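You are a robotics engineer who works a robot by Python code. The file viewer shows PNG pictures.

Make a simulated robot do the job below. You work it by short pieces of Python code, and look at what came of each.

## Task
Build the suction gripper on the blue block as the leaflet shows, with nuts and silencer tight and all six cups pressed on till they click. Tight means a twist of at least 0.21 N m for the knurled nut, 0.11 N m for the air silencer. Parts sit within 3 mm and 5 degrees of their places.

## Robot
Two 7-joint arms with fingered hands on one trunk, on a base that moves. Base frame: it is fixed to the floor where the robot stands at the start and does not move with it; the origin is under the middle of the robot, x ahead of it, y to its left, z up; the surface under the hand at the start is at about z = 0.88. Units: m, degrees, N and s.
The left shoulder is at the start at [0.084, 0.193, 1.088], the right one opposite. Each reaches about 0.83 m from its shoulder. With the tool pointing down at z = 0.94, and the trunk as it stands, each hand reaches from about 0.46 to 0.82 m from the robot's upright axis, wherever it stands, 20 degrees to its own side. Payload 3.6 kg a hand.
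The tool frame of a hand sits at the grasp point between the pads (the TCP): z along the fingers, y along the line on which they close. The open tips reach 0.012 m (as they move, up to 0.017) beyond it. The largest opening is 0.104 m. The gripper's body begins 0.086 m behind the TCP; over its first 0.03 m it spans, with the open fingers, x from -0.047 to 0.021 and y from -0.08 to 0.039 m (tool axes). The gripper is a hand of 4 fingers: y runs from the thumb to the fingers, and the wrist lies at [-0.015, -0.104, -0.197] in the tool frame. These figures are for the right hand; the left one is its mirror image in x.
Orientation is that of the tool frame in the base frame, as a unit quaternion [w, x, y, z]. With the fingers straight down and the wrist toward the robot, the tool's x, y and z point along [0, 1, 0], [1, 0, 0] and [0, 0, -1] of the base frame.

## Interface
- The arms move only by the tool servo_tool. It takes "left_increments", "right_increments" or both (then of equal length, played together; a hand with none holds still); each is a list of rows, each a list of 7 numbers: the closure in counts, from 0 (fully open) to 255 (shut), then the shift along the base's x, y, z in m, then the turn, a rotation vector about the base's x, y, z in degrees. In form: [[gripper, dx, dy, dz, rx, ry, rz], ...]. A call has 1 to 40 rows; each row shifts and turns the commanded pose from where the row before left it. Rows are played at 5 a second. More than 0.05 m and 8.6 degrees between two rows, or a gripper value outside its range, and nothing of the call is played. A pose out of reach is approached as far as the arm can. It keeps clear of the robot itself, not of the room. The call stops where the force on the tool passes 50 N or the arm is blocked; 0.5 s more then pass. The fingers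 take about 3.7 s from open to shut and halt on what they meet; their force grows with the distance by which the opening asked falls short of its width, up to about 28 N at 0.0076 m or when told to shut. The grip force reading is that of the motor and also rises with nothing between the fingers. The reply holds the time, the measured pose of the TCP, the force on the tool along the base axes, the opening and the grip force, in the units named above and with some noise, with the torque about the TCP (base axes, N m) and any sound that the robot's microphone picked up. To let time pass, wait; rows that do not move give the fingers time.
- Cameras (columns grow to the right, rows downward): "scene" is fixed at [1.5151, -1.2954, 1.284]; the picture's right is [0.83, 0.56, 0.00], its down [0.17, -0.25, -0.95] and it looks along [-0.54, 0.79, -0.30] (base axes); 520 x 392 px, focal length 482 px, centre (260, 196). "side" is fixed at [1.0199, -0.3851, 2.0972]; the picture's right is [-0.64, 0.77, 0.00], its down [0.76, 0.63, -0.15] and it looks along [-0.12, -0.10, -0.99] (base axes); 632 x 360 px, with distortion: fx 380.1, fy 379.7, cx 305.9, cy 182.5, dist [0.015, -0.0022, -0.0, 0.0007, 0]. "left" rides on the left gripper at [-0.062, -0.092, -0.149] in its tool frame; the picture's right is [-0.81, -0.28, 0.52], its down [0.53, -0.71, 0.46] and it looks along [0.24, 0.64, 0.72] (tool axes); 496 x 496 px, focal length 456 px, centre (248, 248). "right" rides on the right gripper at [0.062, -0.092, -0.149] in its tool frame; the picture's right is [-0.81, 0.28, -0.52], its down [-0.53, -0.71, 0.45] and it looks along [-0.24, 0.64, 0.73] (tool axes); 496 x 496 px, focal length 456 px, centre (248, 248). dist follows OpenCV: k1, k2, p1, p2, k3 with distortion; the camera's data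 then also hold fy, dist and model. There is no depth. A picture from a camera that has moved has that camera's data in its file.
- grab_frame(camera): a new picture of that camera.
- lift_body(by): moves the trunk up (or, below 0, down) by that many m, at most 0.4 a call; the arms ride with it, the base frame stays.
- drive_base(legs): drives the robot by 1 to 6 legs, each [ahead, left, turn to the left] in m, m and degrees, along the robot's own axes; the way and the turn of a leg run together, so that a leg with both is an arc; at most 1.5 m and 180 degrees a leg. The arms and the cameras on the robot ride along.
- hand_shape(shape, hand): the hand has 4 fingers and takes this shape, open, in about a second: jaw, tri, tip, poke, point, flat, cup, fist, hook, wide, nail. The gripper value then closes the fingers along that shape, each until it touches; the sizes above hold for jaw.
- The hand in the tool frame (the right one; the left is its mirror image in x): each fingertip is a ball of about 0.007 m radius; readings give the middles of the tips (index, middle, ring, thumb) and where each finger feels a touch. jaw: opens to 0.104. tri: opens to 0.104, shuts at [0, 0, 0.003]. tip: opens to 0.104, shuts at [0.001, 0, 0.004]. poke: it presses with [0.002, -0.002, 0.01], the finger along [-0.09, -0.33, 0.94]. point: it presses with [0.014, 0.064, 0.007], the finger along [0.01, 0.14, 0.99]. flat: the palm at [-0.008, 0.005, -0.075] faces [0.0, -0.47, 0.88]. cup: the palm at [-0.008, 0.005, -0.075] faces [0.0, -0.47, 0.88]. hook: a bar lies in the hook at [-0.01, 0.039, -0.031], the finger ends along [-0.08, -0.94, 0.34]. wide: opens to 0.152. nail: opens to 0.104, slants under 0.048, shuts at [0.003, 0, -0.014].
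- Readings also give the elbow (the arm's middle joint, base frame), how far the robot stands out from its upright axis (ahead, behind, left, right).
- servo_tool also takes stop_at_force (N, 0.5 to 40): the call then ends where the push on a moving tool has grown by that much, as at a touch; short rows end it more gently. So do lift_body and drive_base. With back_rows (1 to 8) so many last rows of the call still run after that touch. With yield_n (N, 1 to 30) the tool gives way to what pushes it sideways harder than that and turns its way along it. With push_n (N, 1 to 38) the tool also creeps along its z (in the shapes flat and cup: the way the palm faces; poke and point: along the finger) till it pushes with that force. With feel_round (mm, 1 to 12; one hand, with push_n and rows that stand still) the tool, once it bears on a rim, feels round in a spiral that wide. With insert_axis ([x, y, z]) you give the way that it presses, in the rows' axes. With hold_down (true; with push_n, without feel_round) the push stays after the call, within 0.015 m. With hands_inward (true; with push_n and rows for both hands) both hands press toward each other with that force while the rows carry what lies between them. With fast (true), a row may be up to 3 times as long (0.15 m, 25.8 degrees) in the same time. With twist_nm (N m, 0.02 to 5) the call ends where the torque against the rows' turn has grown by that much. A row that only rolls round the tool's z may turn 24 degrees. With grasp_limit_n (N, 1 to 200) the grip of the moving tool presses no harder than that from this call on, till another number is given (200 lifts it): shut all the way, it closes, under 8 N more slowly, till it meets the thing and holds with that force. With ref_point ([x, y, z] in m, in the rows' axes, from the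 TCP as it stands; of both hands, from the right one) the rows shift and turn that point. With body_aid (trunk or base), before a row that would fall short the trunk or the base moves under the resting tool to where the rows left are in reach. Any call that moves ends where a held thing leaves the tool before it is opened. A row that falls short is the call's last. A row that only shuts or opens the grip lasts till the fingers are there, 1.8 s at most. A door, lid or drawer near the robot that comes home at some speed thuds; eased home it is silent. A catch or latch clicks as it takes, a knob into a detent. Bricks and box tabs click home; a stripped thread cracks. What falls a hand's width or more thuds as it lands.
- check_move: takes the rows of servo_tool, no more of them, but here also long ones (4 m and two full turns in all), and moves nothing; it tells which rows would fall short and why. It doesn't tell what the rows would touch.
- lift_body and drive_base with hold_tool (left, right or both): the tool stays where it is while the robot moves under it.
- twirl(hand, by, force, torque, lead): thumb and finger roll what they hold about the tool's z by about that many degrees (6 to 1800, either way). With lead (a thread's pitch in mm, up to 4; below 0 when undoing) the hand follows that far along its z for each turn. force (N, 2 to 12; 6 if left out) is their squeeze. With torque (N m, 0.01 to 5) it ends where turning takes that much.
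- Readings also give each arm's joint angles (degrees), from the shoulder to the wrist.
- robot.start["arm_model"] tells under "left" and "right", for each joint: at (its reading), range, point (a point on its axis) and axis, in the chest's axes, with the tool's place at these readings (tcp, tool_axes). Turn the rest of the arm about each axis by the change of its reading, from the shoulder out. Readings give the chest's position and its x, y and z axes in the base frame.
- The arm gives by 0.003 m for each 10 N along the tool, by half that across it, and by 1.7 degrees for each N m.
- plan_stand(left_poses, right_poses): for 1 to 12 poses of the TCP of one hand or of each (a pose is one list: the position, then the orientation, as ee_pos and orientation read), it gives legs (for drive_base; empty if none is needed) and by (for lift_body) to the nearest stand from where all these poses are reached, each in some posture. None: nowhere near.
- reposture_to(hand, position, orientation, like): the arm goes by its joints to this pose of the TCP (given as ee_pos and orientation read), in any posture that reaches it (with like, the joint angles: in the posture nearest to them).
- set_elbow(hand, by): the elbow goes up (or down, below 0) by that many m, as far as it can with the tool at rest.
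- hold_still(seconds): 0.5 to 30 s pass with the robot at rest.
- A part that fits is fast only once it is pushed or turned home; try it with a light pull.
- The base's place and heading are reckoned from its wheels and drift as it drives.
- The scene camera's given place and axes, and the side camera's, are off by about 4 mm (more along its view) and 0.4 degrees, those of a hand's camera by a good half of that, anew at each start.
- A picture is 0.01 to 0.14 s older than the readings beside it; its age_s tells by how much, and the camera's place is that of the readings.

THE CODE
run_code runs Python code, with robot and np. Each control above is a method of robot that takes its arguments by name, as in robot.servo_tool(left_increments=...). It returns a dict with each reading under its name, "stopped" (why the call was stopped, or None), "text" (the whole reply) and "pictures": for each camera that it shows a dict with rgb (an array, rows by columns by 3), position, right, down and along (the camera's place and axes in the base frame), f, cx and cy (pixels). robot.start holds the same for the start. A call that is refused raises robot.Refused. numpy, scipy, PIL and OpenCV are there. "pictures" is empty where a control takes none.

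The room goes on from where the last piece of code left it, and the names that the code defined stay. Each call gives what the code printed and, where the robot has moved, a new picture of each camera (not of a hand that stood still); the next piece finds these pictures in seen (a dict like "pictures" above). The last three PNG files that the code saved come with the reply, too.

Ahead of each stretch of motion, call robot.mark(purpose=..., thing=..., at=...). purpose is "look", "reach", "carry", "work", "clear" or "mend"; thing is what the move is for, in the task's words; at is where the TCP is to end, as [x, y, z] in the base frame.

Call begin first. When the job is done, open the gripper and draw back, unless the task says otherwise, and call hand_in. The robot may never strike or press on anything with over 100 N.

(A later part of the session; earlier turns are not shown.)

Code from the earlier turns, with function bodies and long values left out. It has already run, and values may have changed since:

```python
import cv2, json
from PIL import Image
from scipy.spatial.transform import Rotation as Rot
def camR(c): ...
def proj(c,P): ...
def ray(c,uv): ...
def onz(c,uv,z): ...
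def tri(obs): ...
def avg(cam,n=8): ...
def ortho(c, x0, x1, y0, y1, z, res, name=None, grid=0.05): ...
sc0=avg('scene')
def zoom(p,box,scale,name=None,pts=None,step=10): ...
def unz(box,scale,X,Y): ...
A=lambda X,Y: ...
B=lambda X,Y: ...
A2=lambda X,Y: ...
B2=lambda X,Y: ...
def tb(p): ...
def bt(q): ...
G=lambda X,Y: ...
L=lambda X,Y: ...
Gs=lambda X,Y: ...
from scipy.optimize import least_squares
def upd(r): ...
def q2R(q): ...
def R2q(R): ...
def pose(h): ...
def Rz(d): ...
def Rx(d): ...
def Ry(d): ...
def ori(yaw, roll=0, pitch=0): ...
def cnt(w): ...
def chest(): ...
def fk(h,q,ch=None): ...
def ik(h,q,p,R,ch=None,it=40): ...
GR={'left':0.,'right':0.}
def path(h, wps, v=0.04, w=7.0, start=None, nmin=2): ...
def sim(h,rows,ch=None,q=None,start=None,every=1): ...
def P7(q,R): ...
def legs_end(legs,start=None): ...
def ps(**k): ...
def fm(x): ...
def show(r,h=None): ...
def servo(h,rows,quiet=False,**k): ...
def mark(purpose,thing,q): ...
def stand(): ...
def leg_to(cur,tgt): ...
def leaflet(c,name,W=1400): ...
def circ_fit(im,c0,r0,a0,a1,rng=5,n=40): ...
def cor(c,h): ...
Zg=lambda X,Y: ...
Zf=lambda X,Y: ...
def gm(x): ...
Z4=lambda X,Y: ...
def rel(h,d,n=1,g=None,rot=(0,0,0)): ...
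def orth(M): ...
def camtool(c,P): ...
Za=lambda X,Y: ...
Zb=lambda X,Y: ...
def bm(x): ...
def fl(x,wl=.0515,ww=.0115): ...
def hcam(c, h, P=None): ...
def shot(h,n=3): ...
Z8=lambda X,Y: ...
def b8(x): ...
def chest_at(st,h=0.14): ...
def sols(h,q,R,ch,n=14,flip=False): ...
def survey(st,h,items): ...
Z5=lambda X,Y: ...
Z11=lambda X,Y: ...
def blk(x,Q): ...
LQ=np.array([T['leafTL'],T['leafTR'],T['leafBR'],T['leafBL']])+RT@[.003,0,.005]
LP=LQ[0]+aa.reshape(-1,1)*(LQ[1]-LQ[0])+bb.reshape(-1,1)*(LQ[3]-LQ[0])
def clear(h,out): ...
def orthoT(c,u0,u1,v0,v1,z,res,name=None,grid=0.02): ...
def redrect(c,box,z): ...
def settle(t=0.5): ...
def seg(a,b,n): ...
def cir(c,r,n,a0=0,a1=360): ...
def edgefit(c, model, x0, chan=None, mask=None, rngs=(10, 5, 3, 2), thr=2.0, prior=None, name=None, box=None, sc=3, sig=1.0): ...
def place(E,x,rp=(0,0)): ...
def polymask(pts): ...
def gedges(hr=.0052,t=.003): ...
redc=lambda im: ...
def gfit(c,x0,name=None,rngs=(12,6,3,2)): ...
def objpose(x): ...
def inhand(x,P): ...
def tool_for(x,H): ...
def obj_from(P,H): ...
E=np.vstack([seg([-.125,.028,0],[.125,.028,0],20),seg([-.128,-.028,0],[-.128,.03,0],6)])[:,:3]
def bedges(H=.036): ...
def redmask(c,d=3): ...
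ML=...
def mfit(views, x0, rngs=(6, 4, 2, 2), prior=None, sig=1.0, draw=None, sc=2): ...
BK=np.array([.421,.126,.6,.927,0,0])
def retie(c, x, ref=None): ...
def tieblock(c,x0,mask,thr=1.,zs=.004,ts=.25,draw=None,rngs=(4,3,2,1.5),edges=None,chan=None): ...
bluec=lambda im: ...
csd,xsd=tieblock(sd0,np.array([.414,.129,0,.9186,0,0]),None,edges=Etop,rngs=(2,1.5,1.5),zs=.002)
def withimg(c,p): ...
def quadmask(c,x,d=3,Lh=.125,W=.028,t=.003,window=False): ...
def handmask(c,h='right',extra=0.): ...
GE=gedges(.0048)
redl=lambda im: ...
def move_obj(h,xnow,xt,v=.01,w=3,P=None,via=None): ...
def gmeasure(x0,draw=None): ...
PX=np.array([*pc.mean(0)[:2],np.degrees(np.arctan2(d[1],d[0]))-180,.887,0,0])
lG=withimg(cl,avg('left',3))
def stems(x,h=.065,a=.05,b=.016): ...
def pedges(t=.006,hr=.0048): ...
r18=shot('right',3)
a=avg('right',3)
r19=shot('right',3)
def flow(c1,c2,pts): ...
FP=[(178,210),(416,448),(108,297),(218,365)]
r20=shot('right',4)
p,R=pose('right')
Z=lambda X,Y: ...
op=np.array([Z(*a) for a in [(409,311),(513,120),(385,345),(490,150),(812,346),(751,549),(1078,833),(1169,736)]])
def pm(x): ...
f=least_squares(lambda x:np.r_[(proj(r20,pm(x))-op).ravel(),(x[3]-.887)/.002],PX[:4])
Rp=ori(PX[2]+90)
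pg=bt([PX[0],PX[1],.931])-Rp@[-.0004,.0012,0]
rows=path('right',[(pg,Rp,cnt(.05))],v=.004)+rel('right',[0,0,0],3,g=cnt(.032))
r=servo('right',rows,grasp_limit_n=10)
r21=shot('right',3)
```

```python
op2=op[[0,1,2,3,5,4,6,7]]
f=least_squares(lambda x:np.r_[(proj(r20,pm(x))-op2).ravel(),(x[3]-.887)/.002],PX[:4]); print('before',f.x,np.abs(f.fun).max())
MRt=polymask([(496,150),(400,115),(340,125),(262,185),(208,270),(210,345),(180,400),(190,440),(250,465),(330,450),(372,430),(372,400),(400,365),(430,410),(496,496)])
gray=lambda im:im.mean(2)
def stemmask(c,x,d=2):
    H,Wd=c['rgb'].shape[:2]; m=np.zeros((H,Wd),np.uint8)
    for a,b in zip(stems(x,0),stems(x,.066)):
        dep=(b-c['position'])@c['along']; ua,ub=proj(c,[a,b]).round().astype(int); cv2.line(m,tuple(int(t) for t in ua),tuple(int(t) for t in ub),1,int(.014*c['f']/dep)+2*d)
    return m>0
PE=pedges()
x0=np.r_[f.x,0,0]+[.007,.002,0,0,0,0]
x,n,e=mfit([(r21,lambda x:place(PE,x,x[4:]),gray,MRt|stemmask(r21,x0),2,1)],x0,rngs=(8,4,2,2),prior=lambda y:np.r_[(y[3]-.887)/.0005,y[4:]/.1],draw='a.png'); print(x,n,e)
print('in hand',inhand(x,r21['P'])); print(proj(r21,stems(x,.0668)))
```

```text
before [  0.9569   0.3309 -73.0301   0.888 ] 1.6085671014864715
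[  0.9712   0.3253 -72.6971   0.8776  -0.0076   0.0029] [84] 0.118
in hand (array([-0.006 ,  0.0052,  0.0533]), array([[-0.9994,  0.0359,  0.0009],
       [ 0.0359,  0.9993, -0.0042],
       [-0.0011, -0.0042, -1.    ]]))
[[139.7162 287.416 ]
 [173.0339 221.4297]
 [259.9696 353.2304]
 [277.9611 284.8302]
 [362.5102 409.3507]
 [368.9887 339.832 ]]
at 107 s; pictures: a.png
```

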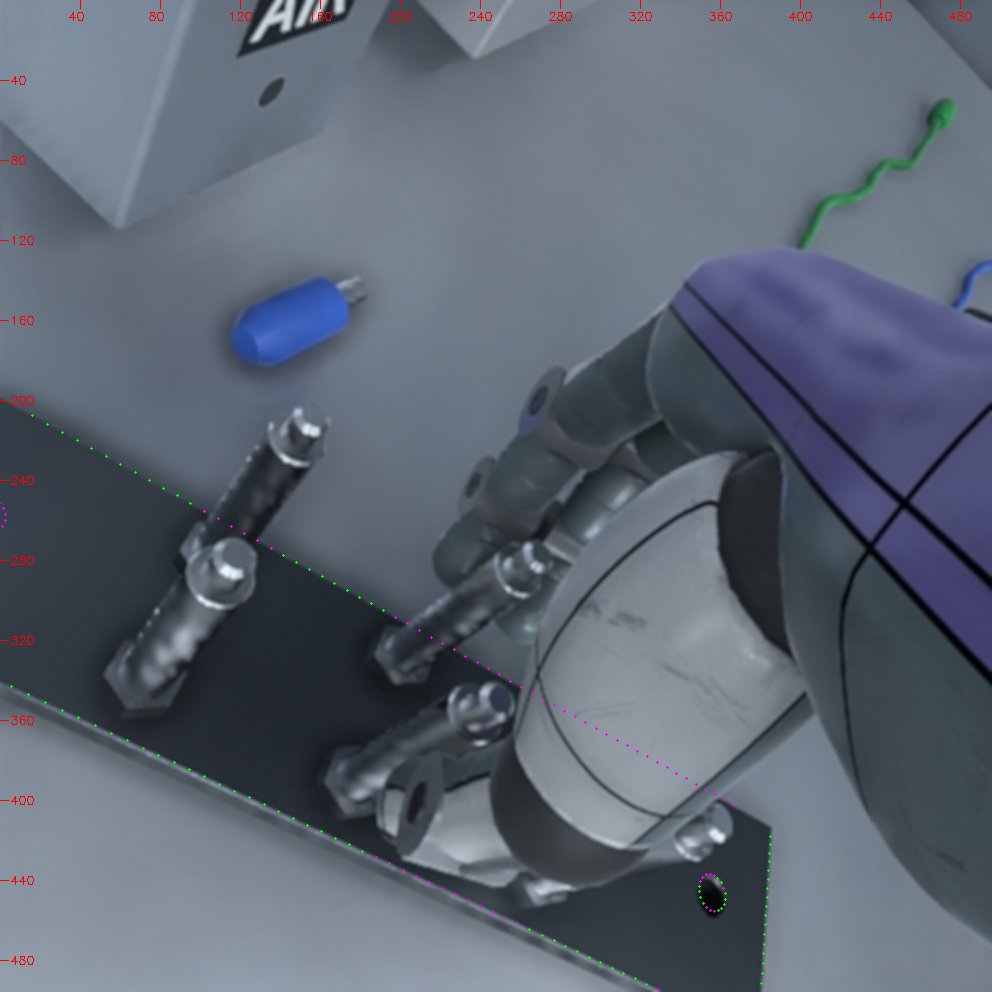

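```python
Z=lambda X,Y:unz((0,0),2,X,Y)
op=np.array([Z(*a) for a in [(233,555),(309,414),(221,577),(296,440),(479,712),(521,570),(712,893),(772,826)]])
f=least_squares(lambda x:np.r_[(proj(r21,pm(x))-op).ravel(),(x[3]-.887)/.002],PX[:4]); print(f.x,np.abs(f.fun).max()); PX[:4]=f.x
print(inhand(PX,r21['P']))
def pedges(hr=.0048):
    return np.vstack([seg([-.125,.028,0],[.125,.028,0],60),seg([-.125,-.0272,0],[.125,-.0272,0],60),seg([-.125,-.028,0],[-.125,.028,0],20),seg([.125,-.028,0],[.125,.028,0],20),cir([-.105,0,0],hr,20),cir([.105,0,0],hr,20)])
PE=pedges()
x,n,e=mfit([(r21,lambda x:place(PE,np.r_[x,0,0]),gray,MRt|stemmask(r21,PX),2,1)],PX[:4],rngs=(4,2,2)); print(x,n,e)
```

```text
[  0.9625   0.3319 -72.2732   0.888 ] 1.7036657267696285
(array([ 0.0026, -0.0014,  0.0429]), array([[-0.9991,  0.0433,  0.001 ],
       [ 0.0433,  0.9991, -0.0044],
       [-0.0012, -0.0043, -1.    ]]))
[  0.9635   0.3315 -72.7081   0.8865] [86] 0.127
at 107 s; pictures: none, as the robot has not moved
```

```python
PX[:4]=[.963,.3317,-72.4,.887]
Rp=ori(PX[2]+90); pg=bt([PX[0],PX[1],.931])-Rp@[-.0002,-.001,0]
rows=rel('right',[0,0,0],1,g=cnt(.044)); GR['right']=cnt(.044)
rows+=path('right',[(pg,Rp)],v=.004)+rel('right',[0,0,0],3,g=cnt(.029))
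r=servo('right',rows,grasp_limit_n=10)
r22=shot('right',3)
```

```text
t 109.8 stopped None
right tcp [0.9635 0.3303 0.9316] y [ 0.955  0.297 -0.006] z [-0.005 -0.002 -1.   ] F [-0.6  0.1  1.1] T [ 0.   -0.01 -0.02] w 0.0324 gf 7.0
  q [98.1, 70.9, -89.9, 90.0, 51.7, -92.0, 115.3] elb [1.024 0.052 1.199] tips [[0.0097, 0.0222, 0.004], [-0.0091, 0.0221, 0.0033], [-0.0249, -0.0067, -0.0626], [-0.0004, -0.0246, 0.0031]]
   {'left_mean force': [0.04, -0.02, 0.36], 'right_mean force': [-0.77, 0.51, 0.15], 'right_touch': [[0.0056, 0.0215, 0.0038], [-0.0039, 0.0201, 0.0032], None, [0.0003, -0.0201, 0.0029]], "right joints allow a turn about the tool's z of": [80.0, -170.0], 'trunk travel left (down, up)': [-0.458, 0.078], 'robot x, y, heading': [0.7327, -0.9382, 83.0], 'stands out': [0.548, 0.26, 0.521, 0.575], 'chest position': [0.7391, -0.9023, 1.2372], 'stops so far': 1}
at 110 s; pictures: scene, side
```

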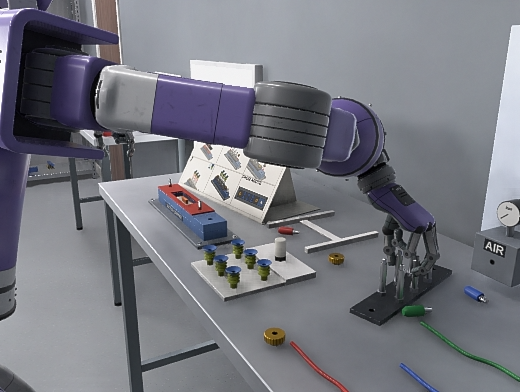

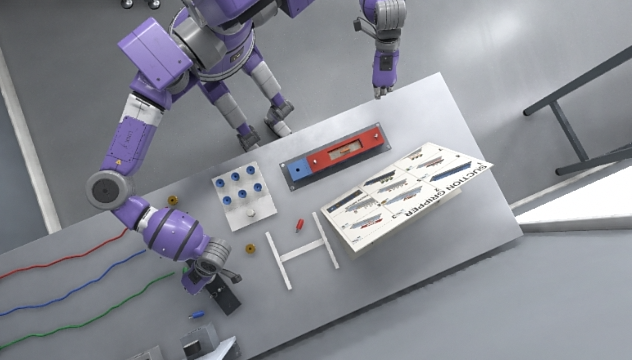

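```python
mark('carry','stem plate',bt([.421,.126,.98]))
r=servo('right',rel('right',[0,0,.003],1)+rel('right',[0,0,.009],2))
a=avg('right',3); r=settle(.7); print(r['right_mean force'],r['right_width'],r['right_grasp_force'],r['right_touch']); r23=shot('right',3)
FP=[(123,280),(358,449),(78,335),(158,212)]
print(flow(r22,a,FP),flow(a,r23,FP))
```

```text
t 110.8 stopped None
right tcp [0.9629 0.332  0.9444] y [ 0.954  0.298 -0.007] z [-0.007 -0.001 -1.   ] F [-0.8  0.  -2.8] T [ 0.02  0.01 -0.01] w 0.0328 gf 9.9
  q [99.1, 71.2, -89.0, 90.5, 52.0, -93.6, 114.4] elb [1.023 0.048 1.2  ] tips [[0.0092, 0.023, 0.0041], [-0.0101, 0.0216, 0.0032], [-0.0257, -0.0037, -0.066], [0.0002, -0.0238, 0.0034]]
   {'right_touch': [[0.0051, 0.0213, 0.0039], [-0.0047, 0.0197, 0.0026], None, [0.0004, -0.0188, 0.0037]], "right joints allow a turn about the tool's z of": [80.0, -170.0], 'trunk travel left (down, up)': [-0.458, 0.078], 'robot x, y, heading': [0.7327, -0.9382, 83.0], 'stands out': [0.549, 0.26, 0.521, 0.575], 'chest position': [0.7394, -0.9022, 1.2371], 'stops so far': 1}
[-0.13, 0.25, -3.99] 0.0327 10.5 [[0.0045, 0.02, 0.0047], [-0.0046, 0.0194, 0.0027], None, [-0.0002, -0.019, 0.0038]]
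[[0.3400000035762787, -3.880000114440918], [3.700000047683716, 4.599999904632568], [1.4299999475479126, -1.3300000429153442], [1.1699999570846558, -1.2799999713897705]] [[1.0099999904632568, -0.699999988079071], [-0.7200000286102295, 1.3600000143051147], [0.029999999329447746, -0.7400000095367432], [1.1399999856948853, -0.20999999344348907]]
at 112 s; pictures: scene, right, side
```

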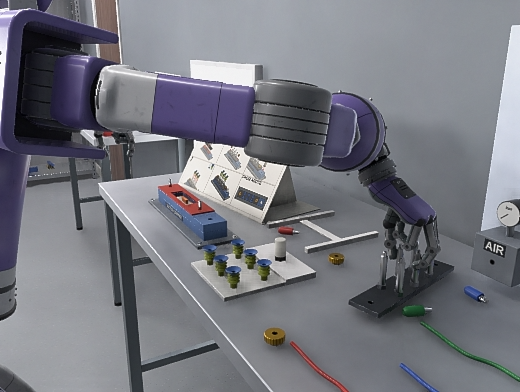

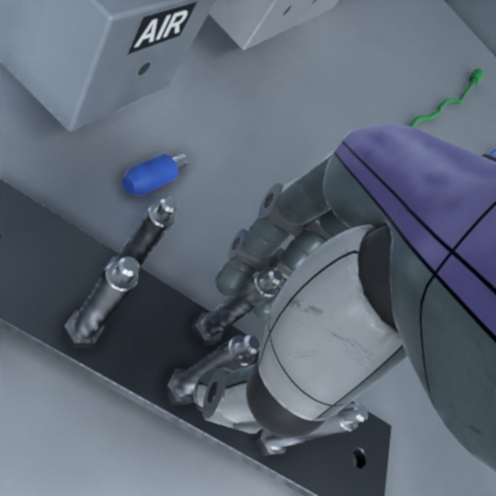

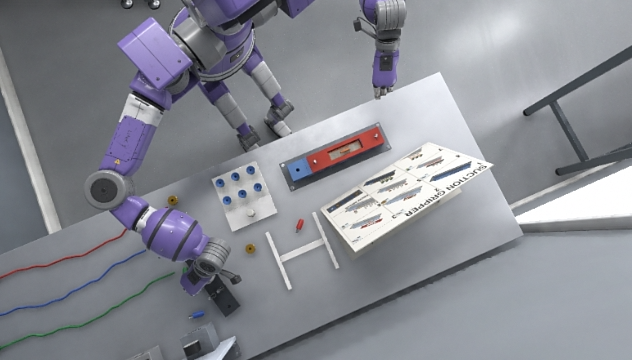

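```python
prev=r23
for i in range(3):
    r=settle(.6); c=avg('right',3); print(r['right_width'],r['right_grasp_force'],flow(prev,c,FP)); prev=c
r23=shot('right',4)
xp,n,e=mfit([(r23,lambda x:place(PE,x,x[4:]),gray,MRt|stemmask(r23,PX+[0,0,-2,.011,0,0]),2,1)],PX+[0,0,-2,.011,0,0],rngs=(8,4,2,2),prior=lambda y:np.r_[(y[3]-.898)/.003,y[4:]/2],draw='a.png'); print(xp,n,e,proj(r23,stems(xp,.0668)))
```

```text
0.0327 10.0 [[0.03999999910593033, -0.009999999776482582], [-0.23000000417232513, -0.07000000029802322], [0.019999999552965164, -0.12999999523162842], [0.25999999046325684, 0.03999999910593033]]
0.0327 9.8 [[-0.03999999910593033, -0.03999999910593033], [-0.07999999821186066, -0.019999999552965164], [0.009999999776482582, -0.20000000298023224], [0.019999999552965164, -0.09000000357627869]]
0.0327 9.8 [[-0.05999999865889549, 0.009999999776482582], [0.17000000178813934, 0.05000000074505806], [0.009999999776482582, 0.10000000149011612], [-0.17000000178813934, 0.05000000074505806]]
[  0.9666   0.3294 -74.1468   0.8971  -0.2111  -0.1329] [81] 0.105 [[138.7786 271.7378]
 [177.6821 208.7109]
 [260.4444 348.3312]
 [282.9942 280.4855]
 [366.0514 414.8151]
 [375.9027 343.8066]]
at 113 s; pictures: scene, side, a.png
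```

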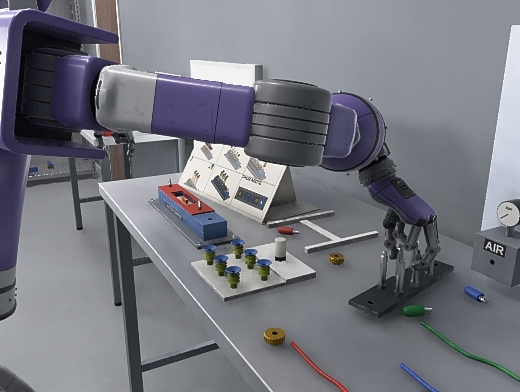

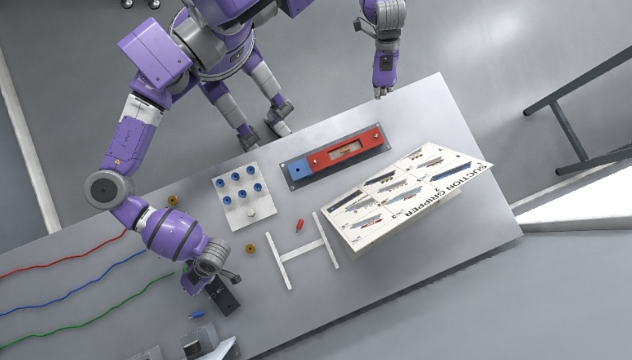

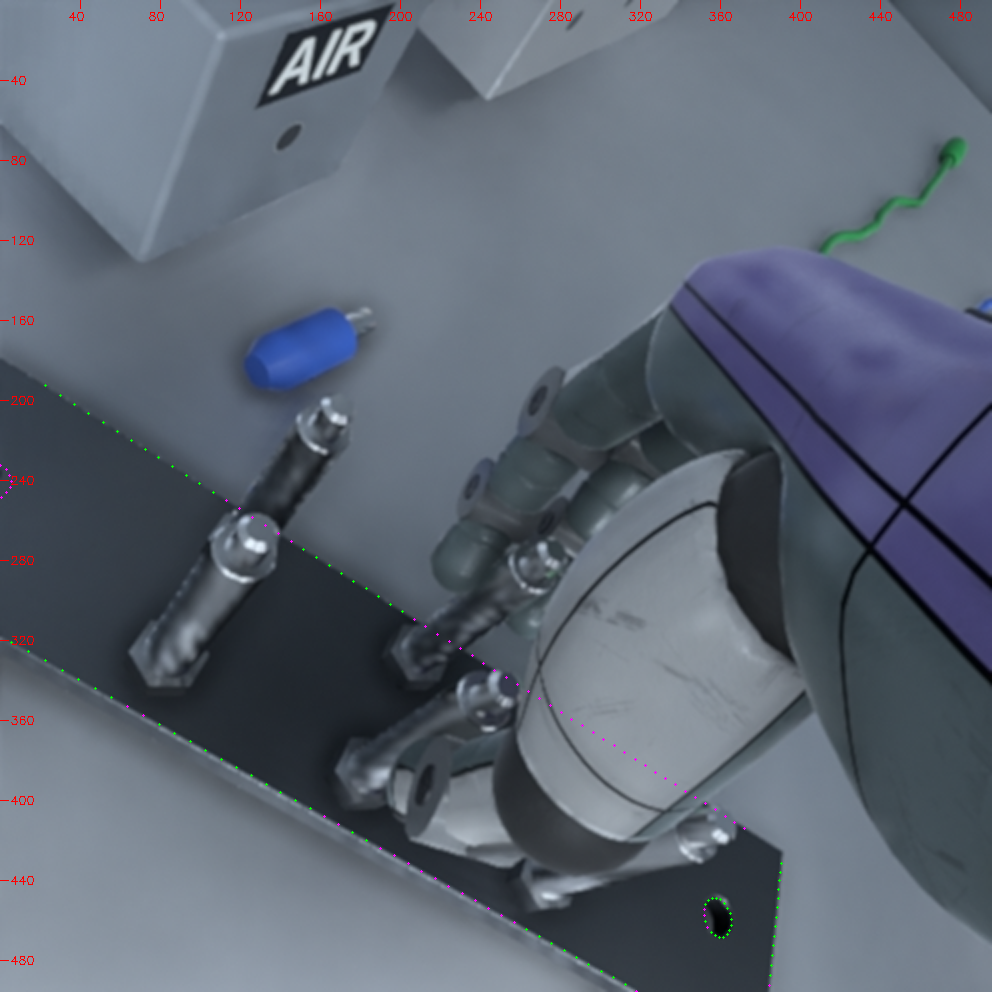

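```python
op=np.array([Z(*a) for a in [(255,530),(331,409),(243,552),(322,430),(486,701),(537,566),(701,840),(718,917),(783,851)]])
def pm6(X):
    po,Ro=objpose(X); return np.vstack([stems(X,.0668)[:2],stems(X,.0583)[:5],np.array([[.105,0,0],[.125,.028,0]])@Ro.T+po])
f=least_squares(lambda x:(proj(r23,pm6(x))-op).ravel(),xp); print(f.x,np.abs(f.fun).max()); xp=f.x; PH=inhand(xp,r23['P']); print(PH); opH=op.copy()
xgs,n,e=mfit([(lG,lambda x:place(GE,np.r_[x,.930]),redl,ML,2,1)],BK[:3],rngs=(3,2,1.5)); print('gasket on block',xgs-BK[:3],n,e)
r=show(robot.lift_body(by=0.072))
r24=shot('right',3); print(flow(r23,r24,FP)); l13=shot('left',5)
```

```text
[  0.9629   0.332  -73.9522   0.9009  -0.8151  -0.7052] 3.4742150388922255
(array([0.0001, 0.0003, 0.0431]), array([[-0.9997, -0.0228,  0.01  ],
       [-0.0228,  0.9997,  0.0076],
       [-0.0102,  0.0073, -0.9999]]))
gasket on block [-0.0002  0.0011  0.0279] [214] 0.084
t 114.8 stopped None
left tcp [0.2692 0.008  1.0929] y [0.434 0.901 0.003] z [-0.118  0.061 -0.991] F [ 0.1 -1.2  0.5] T [-0.02  0.02 -0.02] w 0.047 gf 0.0
  q [31.2, 63.7, -13.2, 125.5, 72.5, -75.1, -7.3] elb [ 0.162 -0.352  1.182] tips [[0.0003, 0.0302, 0.0045], [0.0079, -0.0032, -0.0474], [0.0253, -0.0067, -0.0559], [-0.001, -0.0313, 0.0027]]
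right tcp [0.9635 0.3319 1.0141] y [ 0.954  0.298 -0.003] z [-0.002 -0.004 -1.   ] F [-0.5  0.5 -3.2] T [-0.    0.05  0.01] w 0.0327 gf 9.3
  q [59.3, 57.1, -46.8, 77.4, 32.0, -101.5, 99.1] elb [0.998 0.026 1.204] tips [[0.0092, 0.023, 0.0041], [-0.0101, 0.0216, 0.0032], [-0.0257, -0.0037, -0.066], [0.0002, -0.0238, 0.0034]]
   {'right_touch': [[0.0057, 0.0198, 0.0042], [-0.0054, 0.0198, 0.0023], None, [0.0, -0.0189, 0.0029]], 'trunk travel left (down, up)': [-0.53, 0.006], 'robot x, y, heading': [0.7326, -0.9381, 83.0], 'stands out': [0.55, 0.26, 0.547, 0.575], 'chest position': [0.7329, -0.9472, 1.3105], 'stops so far': 1}
[[-0.9300000071525574, 0.38999998569488525], [2.609999895095825, 0.25999999046325684], [0.33000001311302185, -0.5899999737739563], [-0.9900000095367432, 0.4699999988079071]]
at 115 s; pictures: scene, right, left, side
```

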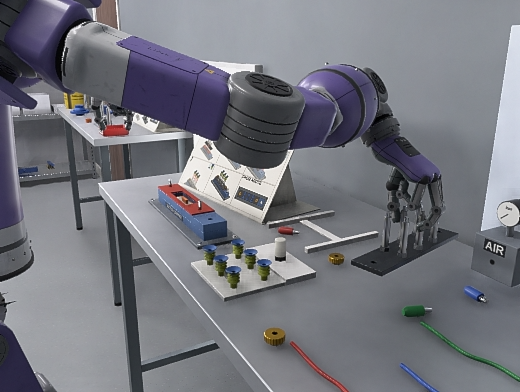

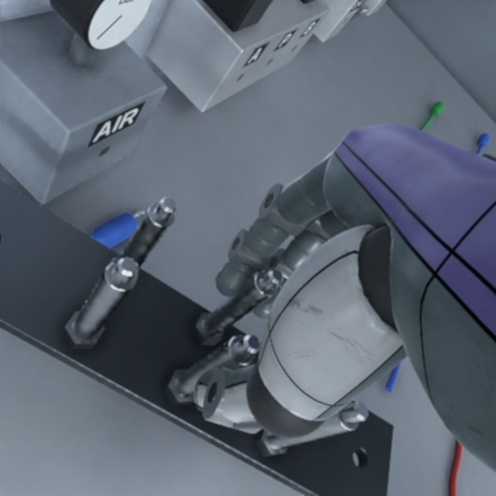

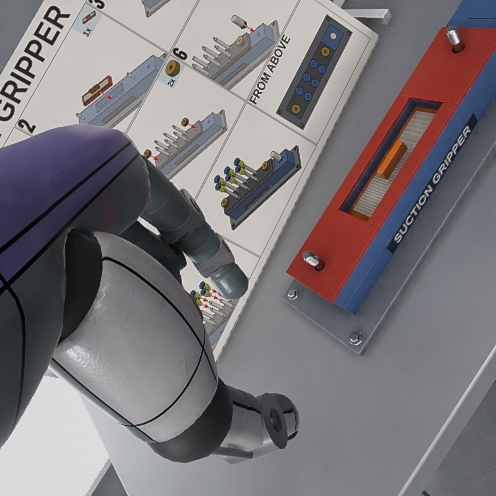

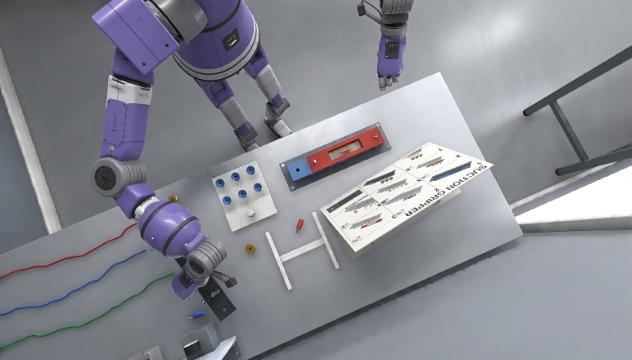

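```python
GS=BK+[-.0002,.0008,0,.003,0,0]
x,n,e=mfit([(l13,lambda x:place(GE,x,x[4:]),redl,ML,2,1)],GS,rngs=(6,3,2,1.5),prior=lambda y:y[4:]/.3); print(x-GS,n,e)
cl2=retie(l13,x,GS)
SP=blk(BK,np.vstack([cir([s*.105,0,.026],.003,8)[:,:3] for s in(-1,1)]+[cir([s*.105,0,.003],.004,8)[:,:3] for s in(-1,1)]))
Image.fromarray(np.hstack([zoom(cl2,(295,240,335,280),14,pts=proj(cl2,SP)),zoom(cl2,(435,20,475,60),14,pts=proj(cl2,SP))])).save('b.png')
print(obj_from(pose('right'),PH))
wps=[tool_for(w,PH) for w in ([.85,.285,-53,.975],[.72,.225,-27,.977],[.56,.16,-7,.977],[.421,.126,.6,.972])]
rows=path('right',wps,v=0.02,w=3); print(len(rows))
o=sim('right',rows,every=6); print(clear('right',o))
print('plate-leaflet',min(np.linalg.norm(LP[:,None]-(p+R@PH[0]+E@(R@PH[1]).T)[None],axis=2).min() for p,R,_,_ in o))
tx=robot.check_move(right_increments=rows)['text']; print(tx)
```

```text
[-0.0007 -0.0025  0.035   0.0032  0.0667 -0.027 ] [251] 0.075
[  0.9637   0.3319 -73.9524   0.971   -0.5648  -0.7602]
33
0 tcp [0.957 0.329 1.014] elb [0.998 0.026 1.204] wr [0.863 0.283 1.212] [  59.   58.  -47.   79.   32. -102.   99.] 0.0001
6 tcp [0.862 0.29  1.018] elb [1.    0.02  1.194] wr [0.787 0.214 1.214] [  55.   58.  -49.  100.   32. -105.  100.] 0.0
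12 tcp [0.773 0.248 1.02 ] elb [0.983 0.027 1.182] wr [0.725 0.153 1.216] [  56.   54.  -53.  113.   30. -106.   97.] 0.0
18 tcp [0.675 0.204 1.02 ] elb [0.935 0.045 1.162] wr [0.656 0.099 1.216] [  58.   44.  -59.  119.   27. -109.   93.] 0.0
24 tcp [0.561 0.16  1.02 ] elb [0.848 0.062 1.146] wr [0.567 0.052 1.216] [  62.   28.  -67.  116.   23. -111.   90.] 0.0
30 tcp [0.445 0.13  1.016] elb [0.743 0.056 1.148] wr [0.463 0.024 1.213] [  66.    9.  -72.  101.   20. -109.   89.] 0.0
32 tcp [0.422 0.125 1.015] elb [0.723 0.052 1.151] wr [0.442 0.02  1.211] [  67.    5.  -73.   96.   20. -107.   88.] 0.0001
(np.float64(0.133), 23, 'knuck')
plate-leaflet 0.03958414992546256
every row is in reach
right fingertips at the last pose, as now bent (base frame): [[0.728, -0.456, 1.013], [0.744, -0.465, 1.014], [0.748, -0.495, 1.082], [0.716, -0.502, 1.013]]
at 115 s; pictures: scene, side, b.png
```

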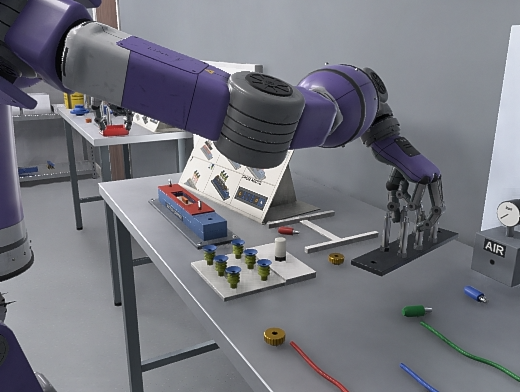

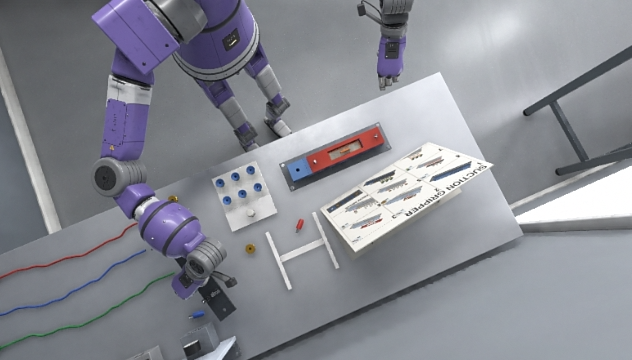

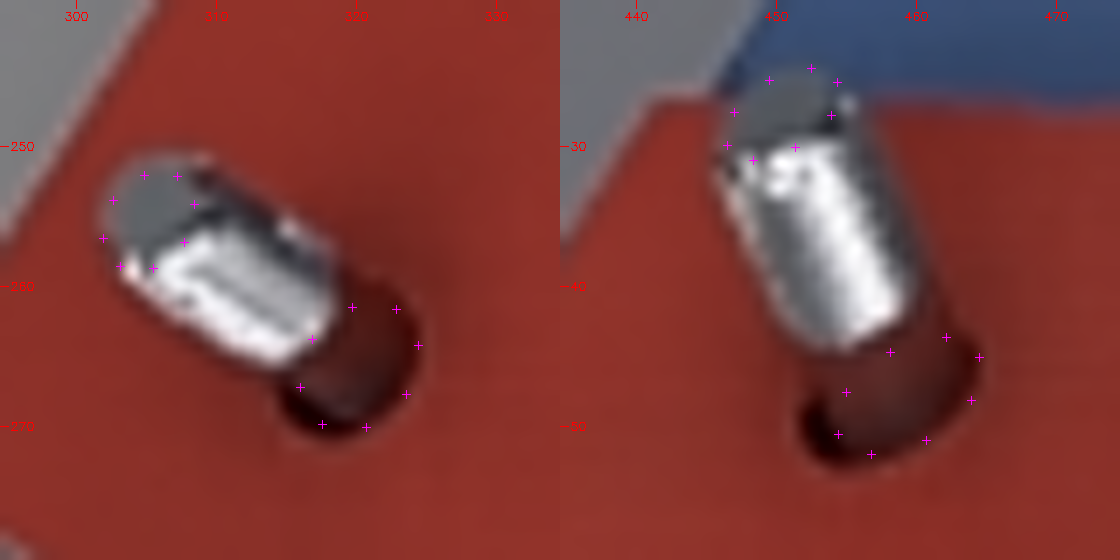

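```python
GS=BK+[-.0004,.0003,0,.003,0,0]; cl2=retie(l13,x,GS)
mark('carry','stem plate',bt([.421,.126,.98]))
r=servo('right',rows)
r=settle(.5)
r25=shot('right',4); print(flow(r24,r25,FP)); cL=withimg(cl2,avg('left',5)); cS=withimg(csd,avg('side',6))
xp=obj_from(r25['P'],PH); print(xp-BK)
print('left cam drift',flow(l13,cL,[(355,338),(292,294),(232,190),(173,68),(325,52)]))
zoom(cL,(230,0,496,330),4,'a.png',pts=list(proj(cL,place(PE,xp,xp[4:])[::4,:3]))+list(proj(cL,stems(xp,.0668))),step=20)
```

```text
t 121.7 stopped None
right tcp [0.4226 0.1268 1.017 ] y [-0.037  0.999  0.007] z [-0.006  0.007 -1.   ] F [-0.2  0.2 -3.9] T [-0.01  0.    0.  ] w 0.0327 gf 9.8
  q [66.7, 5.4, -71.9, 96.1, 19.7, -107.5, 87.4] elb [0.724 0.05  1.151] tips [[0.0092, 0.023, 0.0041], [-0.0101, 0.0216, 0.0032], [-0.0257, -0.0037, -0.066], [0.0002, -0.0238, 0.0034]]
   {'right_touch': [[0.0049, 0.0197, 0.0038], [-0.0058, 0.0193, 0.0035], None, [-0.0001, -0.019, 0.0034]], "right joints allow a turn about the tool's z of": [90.0, -180.0], 'trunk travel left (down, up)': [-0.53, 0.006], 'robot x, y, heading': [0.7327, -0.9382, 83.0], 'stands out': [0.51, 0.26, 0.548, 0.26], 'chest position': [0.7329, -0.9483, 1.3104], 'stops so far': 1}
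[[-0.44999998807907104, -1.7599999904632568], [7.989999771118164, 33.459999084472656], [-24.110000610351562, 5.880000114440918], [-48.369998931884766, 30.8700008392334]]
[ 0.0012  0.0012  0.2349  0.0469 -0.0566 -0.1396]
left cam drift [[2.0999999046325684, 0.25], [2.319999933242798, 0.4399999976158142], [2.3299999237060547, 0.8899999856948853], [2.549999952316284, 1.6100000143051147], [0.27000001072883606, 9.550000190734863]]
at 122 s; pictures: scene, right, side, a.png
```

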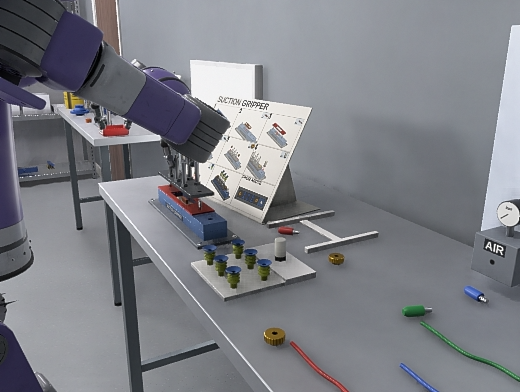

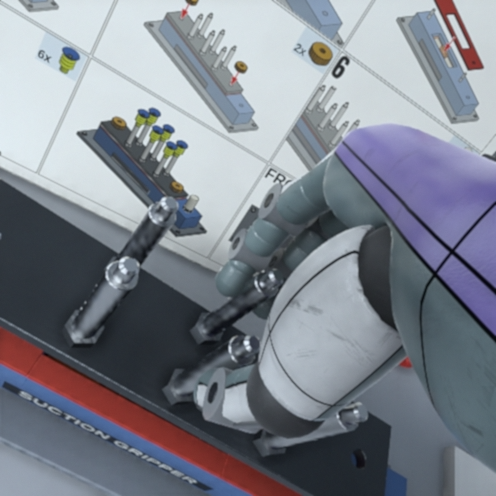

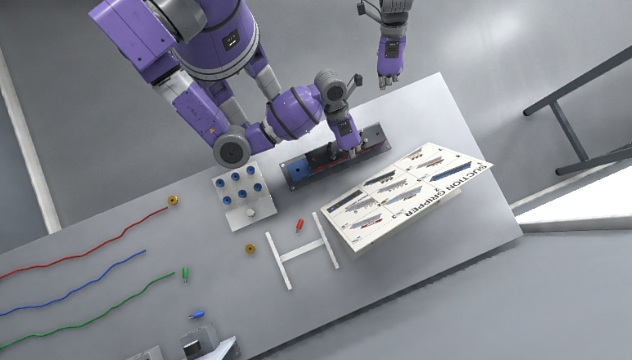

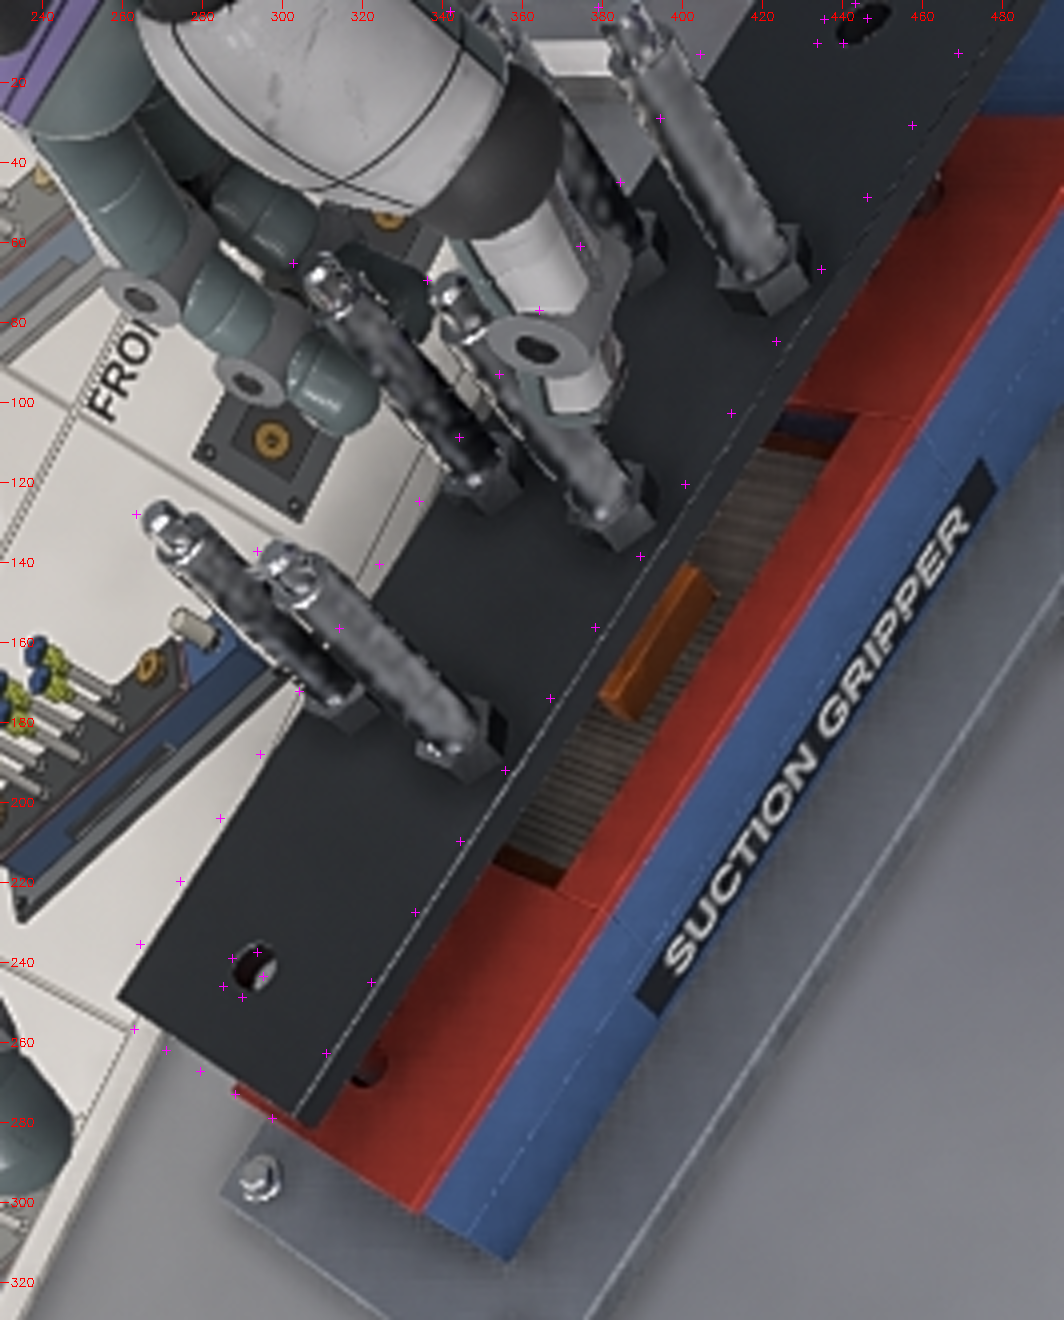

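```python
def onplane(c,uv,p0,n): o,d=ray(c,uv); return o+d*((p0-o)@n)/(d@n)
nL=np.cross(LQ[1]-LQ[0],LQ[3]-LQ[0]); nL/=np.linalg.norm(nL); pb,Rb=objpose(BK)
g13=cv2.cvtColor(cl2['rgb'],cv2.COLOR_RGB2GRAY); REF=[]
for poly,p0,n in [([(384,250),(470,112),(482,122),(394,258)],pb+Rb@[0,-.028,0],Rb[:,1]),([(345,328),(366,328),(366,350),(345,350)],pb-[0,0,.032],Rb[:,2]),([(284,286),(302,286),(302,303),(284,303)],pb-[0,0,.032],Rb[:,2]),([(20,5),(225,5),(235,110),(250,225),(215,225),(140,125),(20,115)],LQ[0],nL)]:
    for uv in cv2.goodFeaturesToTrack(g13,25,.05,6,mask=polymask(poly).astype(np.uint8))[:,0]: REF.append((uv,onplane(cl2,uv,p0,n)))
def track(ref,REF,p):
    g0=cv2.cvtColor(ref['rgb'],cv2.COLOR_RGB2GRAY).astype(np.float32); g1=cv2.cvtColor(p['rgb'],cv2.COLOR_RGB2GRAY).astype(np.float32)
    nm=lambda g:np.clip(128+110*(g-cv2.GaussianBlur(g,(0,0),4))/(cv2.GaussianBlur(g,(0,0),4)+10),0,255).astype(np.uint8)
    p0=np.array([a for a,_ in REF],np.float32); X=np.array([b for _,b in REF])
    p1,st,_=cv2.calcOpticalFlowPyrLK(nm(g0),nm(g1),p0[:,None],None,winSize=(13,13),maxLevel=1); p1=p1[:,0]
    def cam(y):
        d=withimg(ref,p); d['position']=ref['position']+y[:3]; d['right'],d['down'],d['along']=camR(ref)@Rot.from_rotvec(y[3:]).as_matrix().T; return d
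    f=least_squares(lambda y:np.r_[(proj(cam(y),X)-p1).ravel(),y[:3]/.006,y[3:]/.01],np.zeros(6),loss='cauchy',f_scale=.4,x_scale=1e-3)
    print('  track',f.x.round(4),np.median(np.abs(f.fun)).round(3)); return cam(f.x)
cL=track(cl2,REF,cL)
PEl=np.vstack([seg([-.125,.028,0],[.125,.028,0],70),seg([-.125,-.028,-.006],[-.03,-.028,-.006],30),seg([.045,-.028,-.006],[.125,-.028,-.006],24),seg([-.125,-.028,-.006],[-.125,.028,-.006],20),cir([-.105,0,0],.0048,20),cir([.105,0,0],.0048,20)])
PEs=np.vstack([seg([-.125,.028,-.006],[-.07,.028,-.006],15),seg([.07,.028,-.006],[.125,.028,-.006],15),seg([-.125,-.028,0],[-.075,-.028,0],15),seg([.06,-.028,0],[.125,-.028,0],15),seg([-.125,-.028,0],[-.125,.028,0],16),seg([.125,-.028,-.006],[.125,.028,-.006],16)])
Z=lambda X,Y:unz((230,0),4,X,Y)
op=np.array([Z(*a) for a in [(275,553),(156,514),(447,287),(318,266),(253,967),(862,23),(116,997),(295,1115)]])
def pmL(X):
    po,Ro=objpose(X); return np.vstack([stems(X,.0665)[:4],np.array([[-.105,0,0],[.105,0,0],[-.125,.028,0],[-.125,-.028,0]])@Ro.T+po])
f=least_squares(lambda x:(proj(cL,pmL(x))-op).ravel(),xp); print('pts',f.x-BK,np.abs(f.fun).max())
def pmeasure(x0,cL,cS,draw=None):
    VL=(cL,lambda x:place(PEl,x,x[4:]),None,ML|handmask(cL)|stemmask(cL,x0),2,1); VS=(cS,lambda x:place(PEs,x,x[4:]),None,handmask(cS),4,1)
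    xl,n,e=mfit([VL],x0,rngs=(4,3,2,1.5)); print('L ',xl-BK,n,e)
    x,n,e=mfit([VL,VS],xl,rngs=(2,1.5,1.5),draw=draw); print('LS',x-BK,n,e)
    po,Ro=objpose(x); print('holes (under side) rel. studs',[(Rb.T@(po+Ro@[s*.105,0,-.006]-pb)-[s*.105,0,0]).round(4) for s in(-1,1)])
    return x
xp=pmeasure(f.x,cL,cS,'a.png')
```

```text
track [-0.0005 -0.0008  0.0015  0.0042 -0.0005  0.0003] 0.019
pts [ 0.0035  0.0018 -0.9317  0.0453  0.5765 -0.4702] 1.0046093708819512
L  [ 0.0031  0.0005 -0.8629  0.0461  1.4021 -0.5585] [129] 0.215
LS [ 0.0031 -0.0012 -0.4949  0.048   0.6239 -0.0863] [125, 92] 0.194
holes (under side) rel. studs [array([ 0.0031, -0.0003,  0.0419]), array([ 0.0031, -0.0021,  0.0422])]
at 122 s; pictures: none, as the robot has not moved
```

```python
Esc=np.vstack([seg([-.125,.028,0],[.189,.028,0],50),seg([-.125,-.028,0],[-.125,.028,0],12),seg([-.125,-.028,0],[-.125,-.028,-.036],10),seg([.189,.028,0],[.189,.028,-.036],12),seg([.189,-.028,-.036],[.189,.028,-.036],14),seg([.189,-.028,0],[.189,.028,0],14),seg([.08,-.028,-.036],[.189,-.028,-.036],16),seg([-.056,-.016,0],[.056,-.016,0],20),seg([-.056,.016,0],[.056,.016,0],20),seg([-.056,-.016,0],[-.056,.016,0],10)])
x,n,e=mfit([(sc0,lambda x:place(Esc,x,x[4:]),None,None,2,1)],[.4166,.131,0,.9186,0,0],rngs=(3,2,1.5),prior=lambda y:np.r_[y[4:]/.2,y[2]/.4,(y[0]-.4166)/.004]); print(x,n,e); csc=retie(sc0,x)
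cC=withimg(csc,avg('scene',8))
po,Ro=objpose(xp); C8=np.array([[a*.125,b*.028,z] for a in(-1,1) for b in(-1,1) for z in(0,-.006)])
a=zoom(cC,(155,160,235,225),12,pts=list(proj(cC,C8@Ro.T+po))+list(proj(cC,blk(GS,C8[::2])))+list(proj(cC,blk(BK,[[.105,0,.026],[-.105,0,.026]]))))
Image.fromarray(a).save('c.png')
zoom(cS,(295,115,395,180),12,'b.png',pts=proj(cS,C8@Ro.T+po))
```

```text
[ 0.4146  0.1354 -0.2605  0.916  -0.031  -0.0439] [172] 0.138
at 122 s; pictures: c.png, b.png
```

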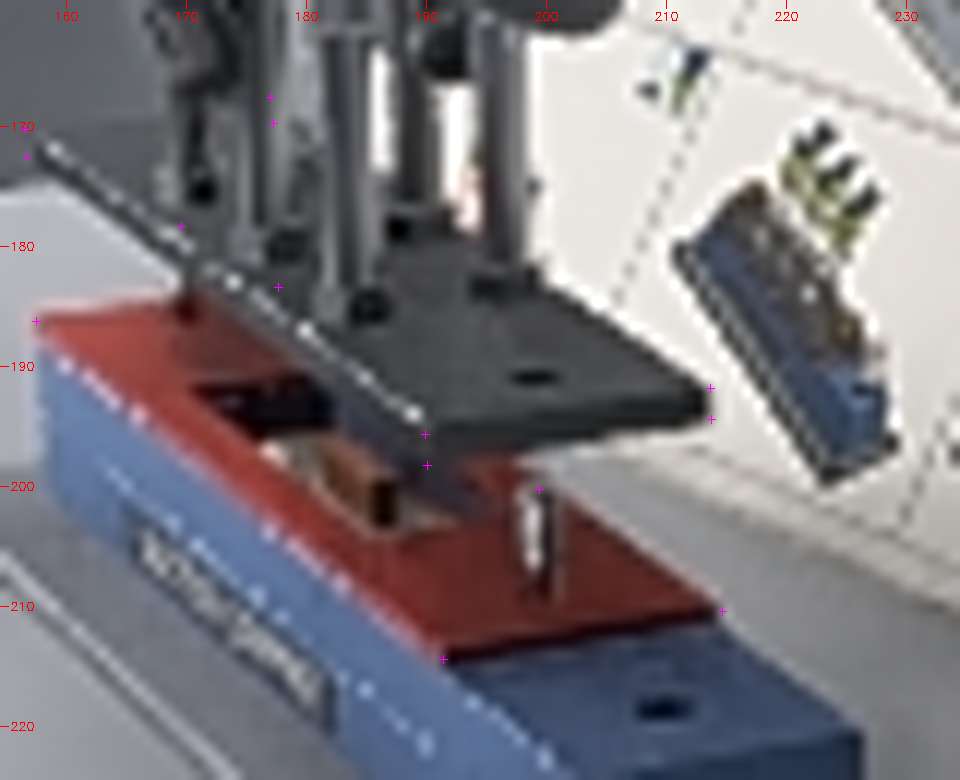

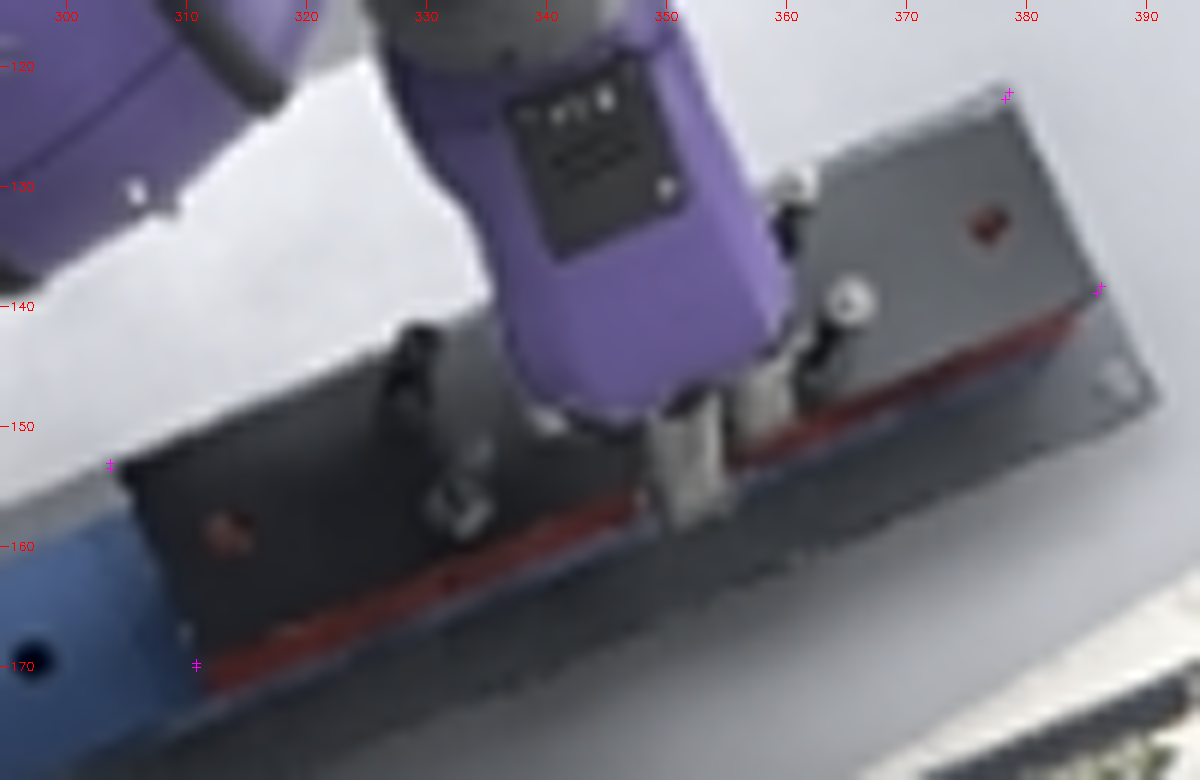

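```python
PEc=np.vstack([seg([.07,.028,0],[.125,.028,0],12),seg([.125,-.01,-.006],[.125,.028,-.006],12),seg([-.125,-.028,-.006],[-.01,-.028,-.006],20),seg([.125,.028,-.001],[.125,.028,-.005],3)])
def pmeasure(x0,cL,cS,cC):
    VL=(cL,lambda x:place(PEl,x,x[4:]),None,ML|handmask(cL)|stemmask(cL,x0),2,1); VS=(cS,lambda x:place(PEs,x,x[4:]),None,handmask(cS),4,1); VC=(cC,lambda x:place(PEc,x,x[4:]),None,None,4,1)
    xl,n,e=mfit([VL],x0,rngs=(6,3,2,1.5)); print('L  ',xl-BK,n,e)
    x,n,e=mfit([VL,VS,VC],xl,rngs=(2,1.5,1.5)); print('LSC',x-BK,n,e)
    po,Ro=objpose(x); print('holes (under side) rel. studs',[(Rb.T@(po+Ro@[s*.105,0,-.006]-pb)-[s*.105,0,0]).round(4) for s in(-1,1)])
    return x
xp=pmeasure(xp,cL,cS,cC)
xt=BK+[0,0,0,.0355,0,0]
if np.abs((xp-BK)[:2]).max()<.005:
    r=servo('right',move_obj('right',xp,xt,v=.004,w=1)); settle(.5)
    cL=track(cl2,REF,avg('left',5)); cS=withimg(csd,avg('side',6)); cC=withimg(csc,avg('scene',6))
    xp=pmeasure(xt,cL,cS,cC)
```

```text
L   [ 0.0031  0.0005 -0.8704  0.0461  1.3787 -0.5652] [129] 0.215
LSC [ 0.0031 -0.0011 -0.4336  0.0479  0.6671 -0.026 ] [126, 92, 47] 0.177
holes (under side) rel. studs [array([ 0.0031, -0.0002,  0.0419]), array([ 0.0031, -0.0018,  0.042 ])]
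t 123.6 stopped None
right tcp [0.4184 0.1284 1.0043] y [-0.041  0.999 -0.003] z [-0.012 -0.003 -1.   ] F [-0.   0.7 -3.8] T [-0.    0.01  0.01] w 0.0327 gf 10.2
  q [65.7, 5.1, -72.3, 94.3, 19.2, -105.2, 87.2] elb [0.722 0.046 1.144] tips [[0.0092, 0.023, 0.0041], [-0.0101, 0.0216, 0.0032], [-0.0257, -0.0037, -0.066], [0.0002, -0.0238, 0.0034]]
   {'right_touch': [[0.0049, 0.0195, 0.004], [-0.0044, 0.0199, 0.0029], None, [0.0003, -0.0193, 0.0032]], "right joints allow a turn about the tool's z of": [80.0, -170.0], 'trunk travel left (down, up)': [-0.53, 0.006], 'robot x, y, heading': [0.7326, -0.9382, 83.0], 'stands out': [0.513, 0.26, 0.548, 0.26], 'chest position': [0.7328, -0.9484, 1.3104], 'stops so far': 1}
  track [-0.0005 -0.0008  0.0016  0.0041 -0.0004  0.0003] 0.02
L   [-0.0046  0.0102 -8.3361  0.0244  0.1391 -8.3526] [100] 0.324
LSC [-0.0036  0.0117 -8.4049  0.0228  0.4641 -8.4603] [102, 38, 42] 0.372
holes (under side) rel. studs [array([-0.0003,  0.0269,  0.0014]), array([-0.0048, -0.0037,  0.0323])]
at 124 s; pictures: scene, right, side
```

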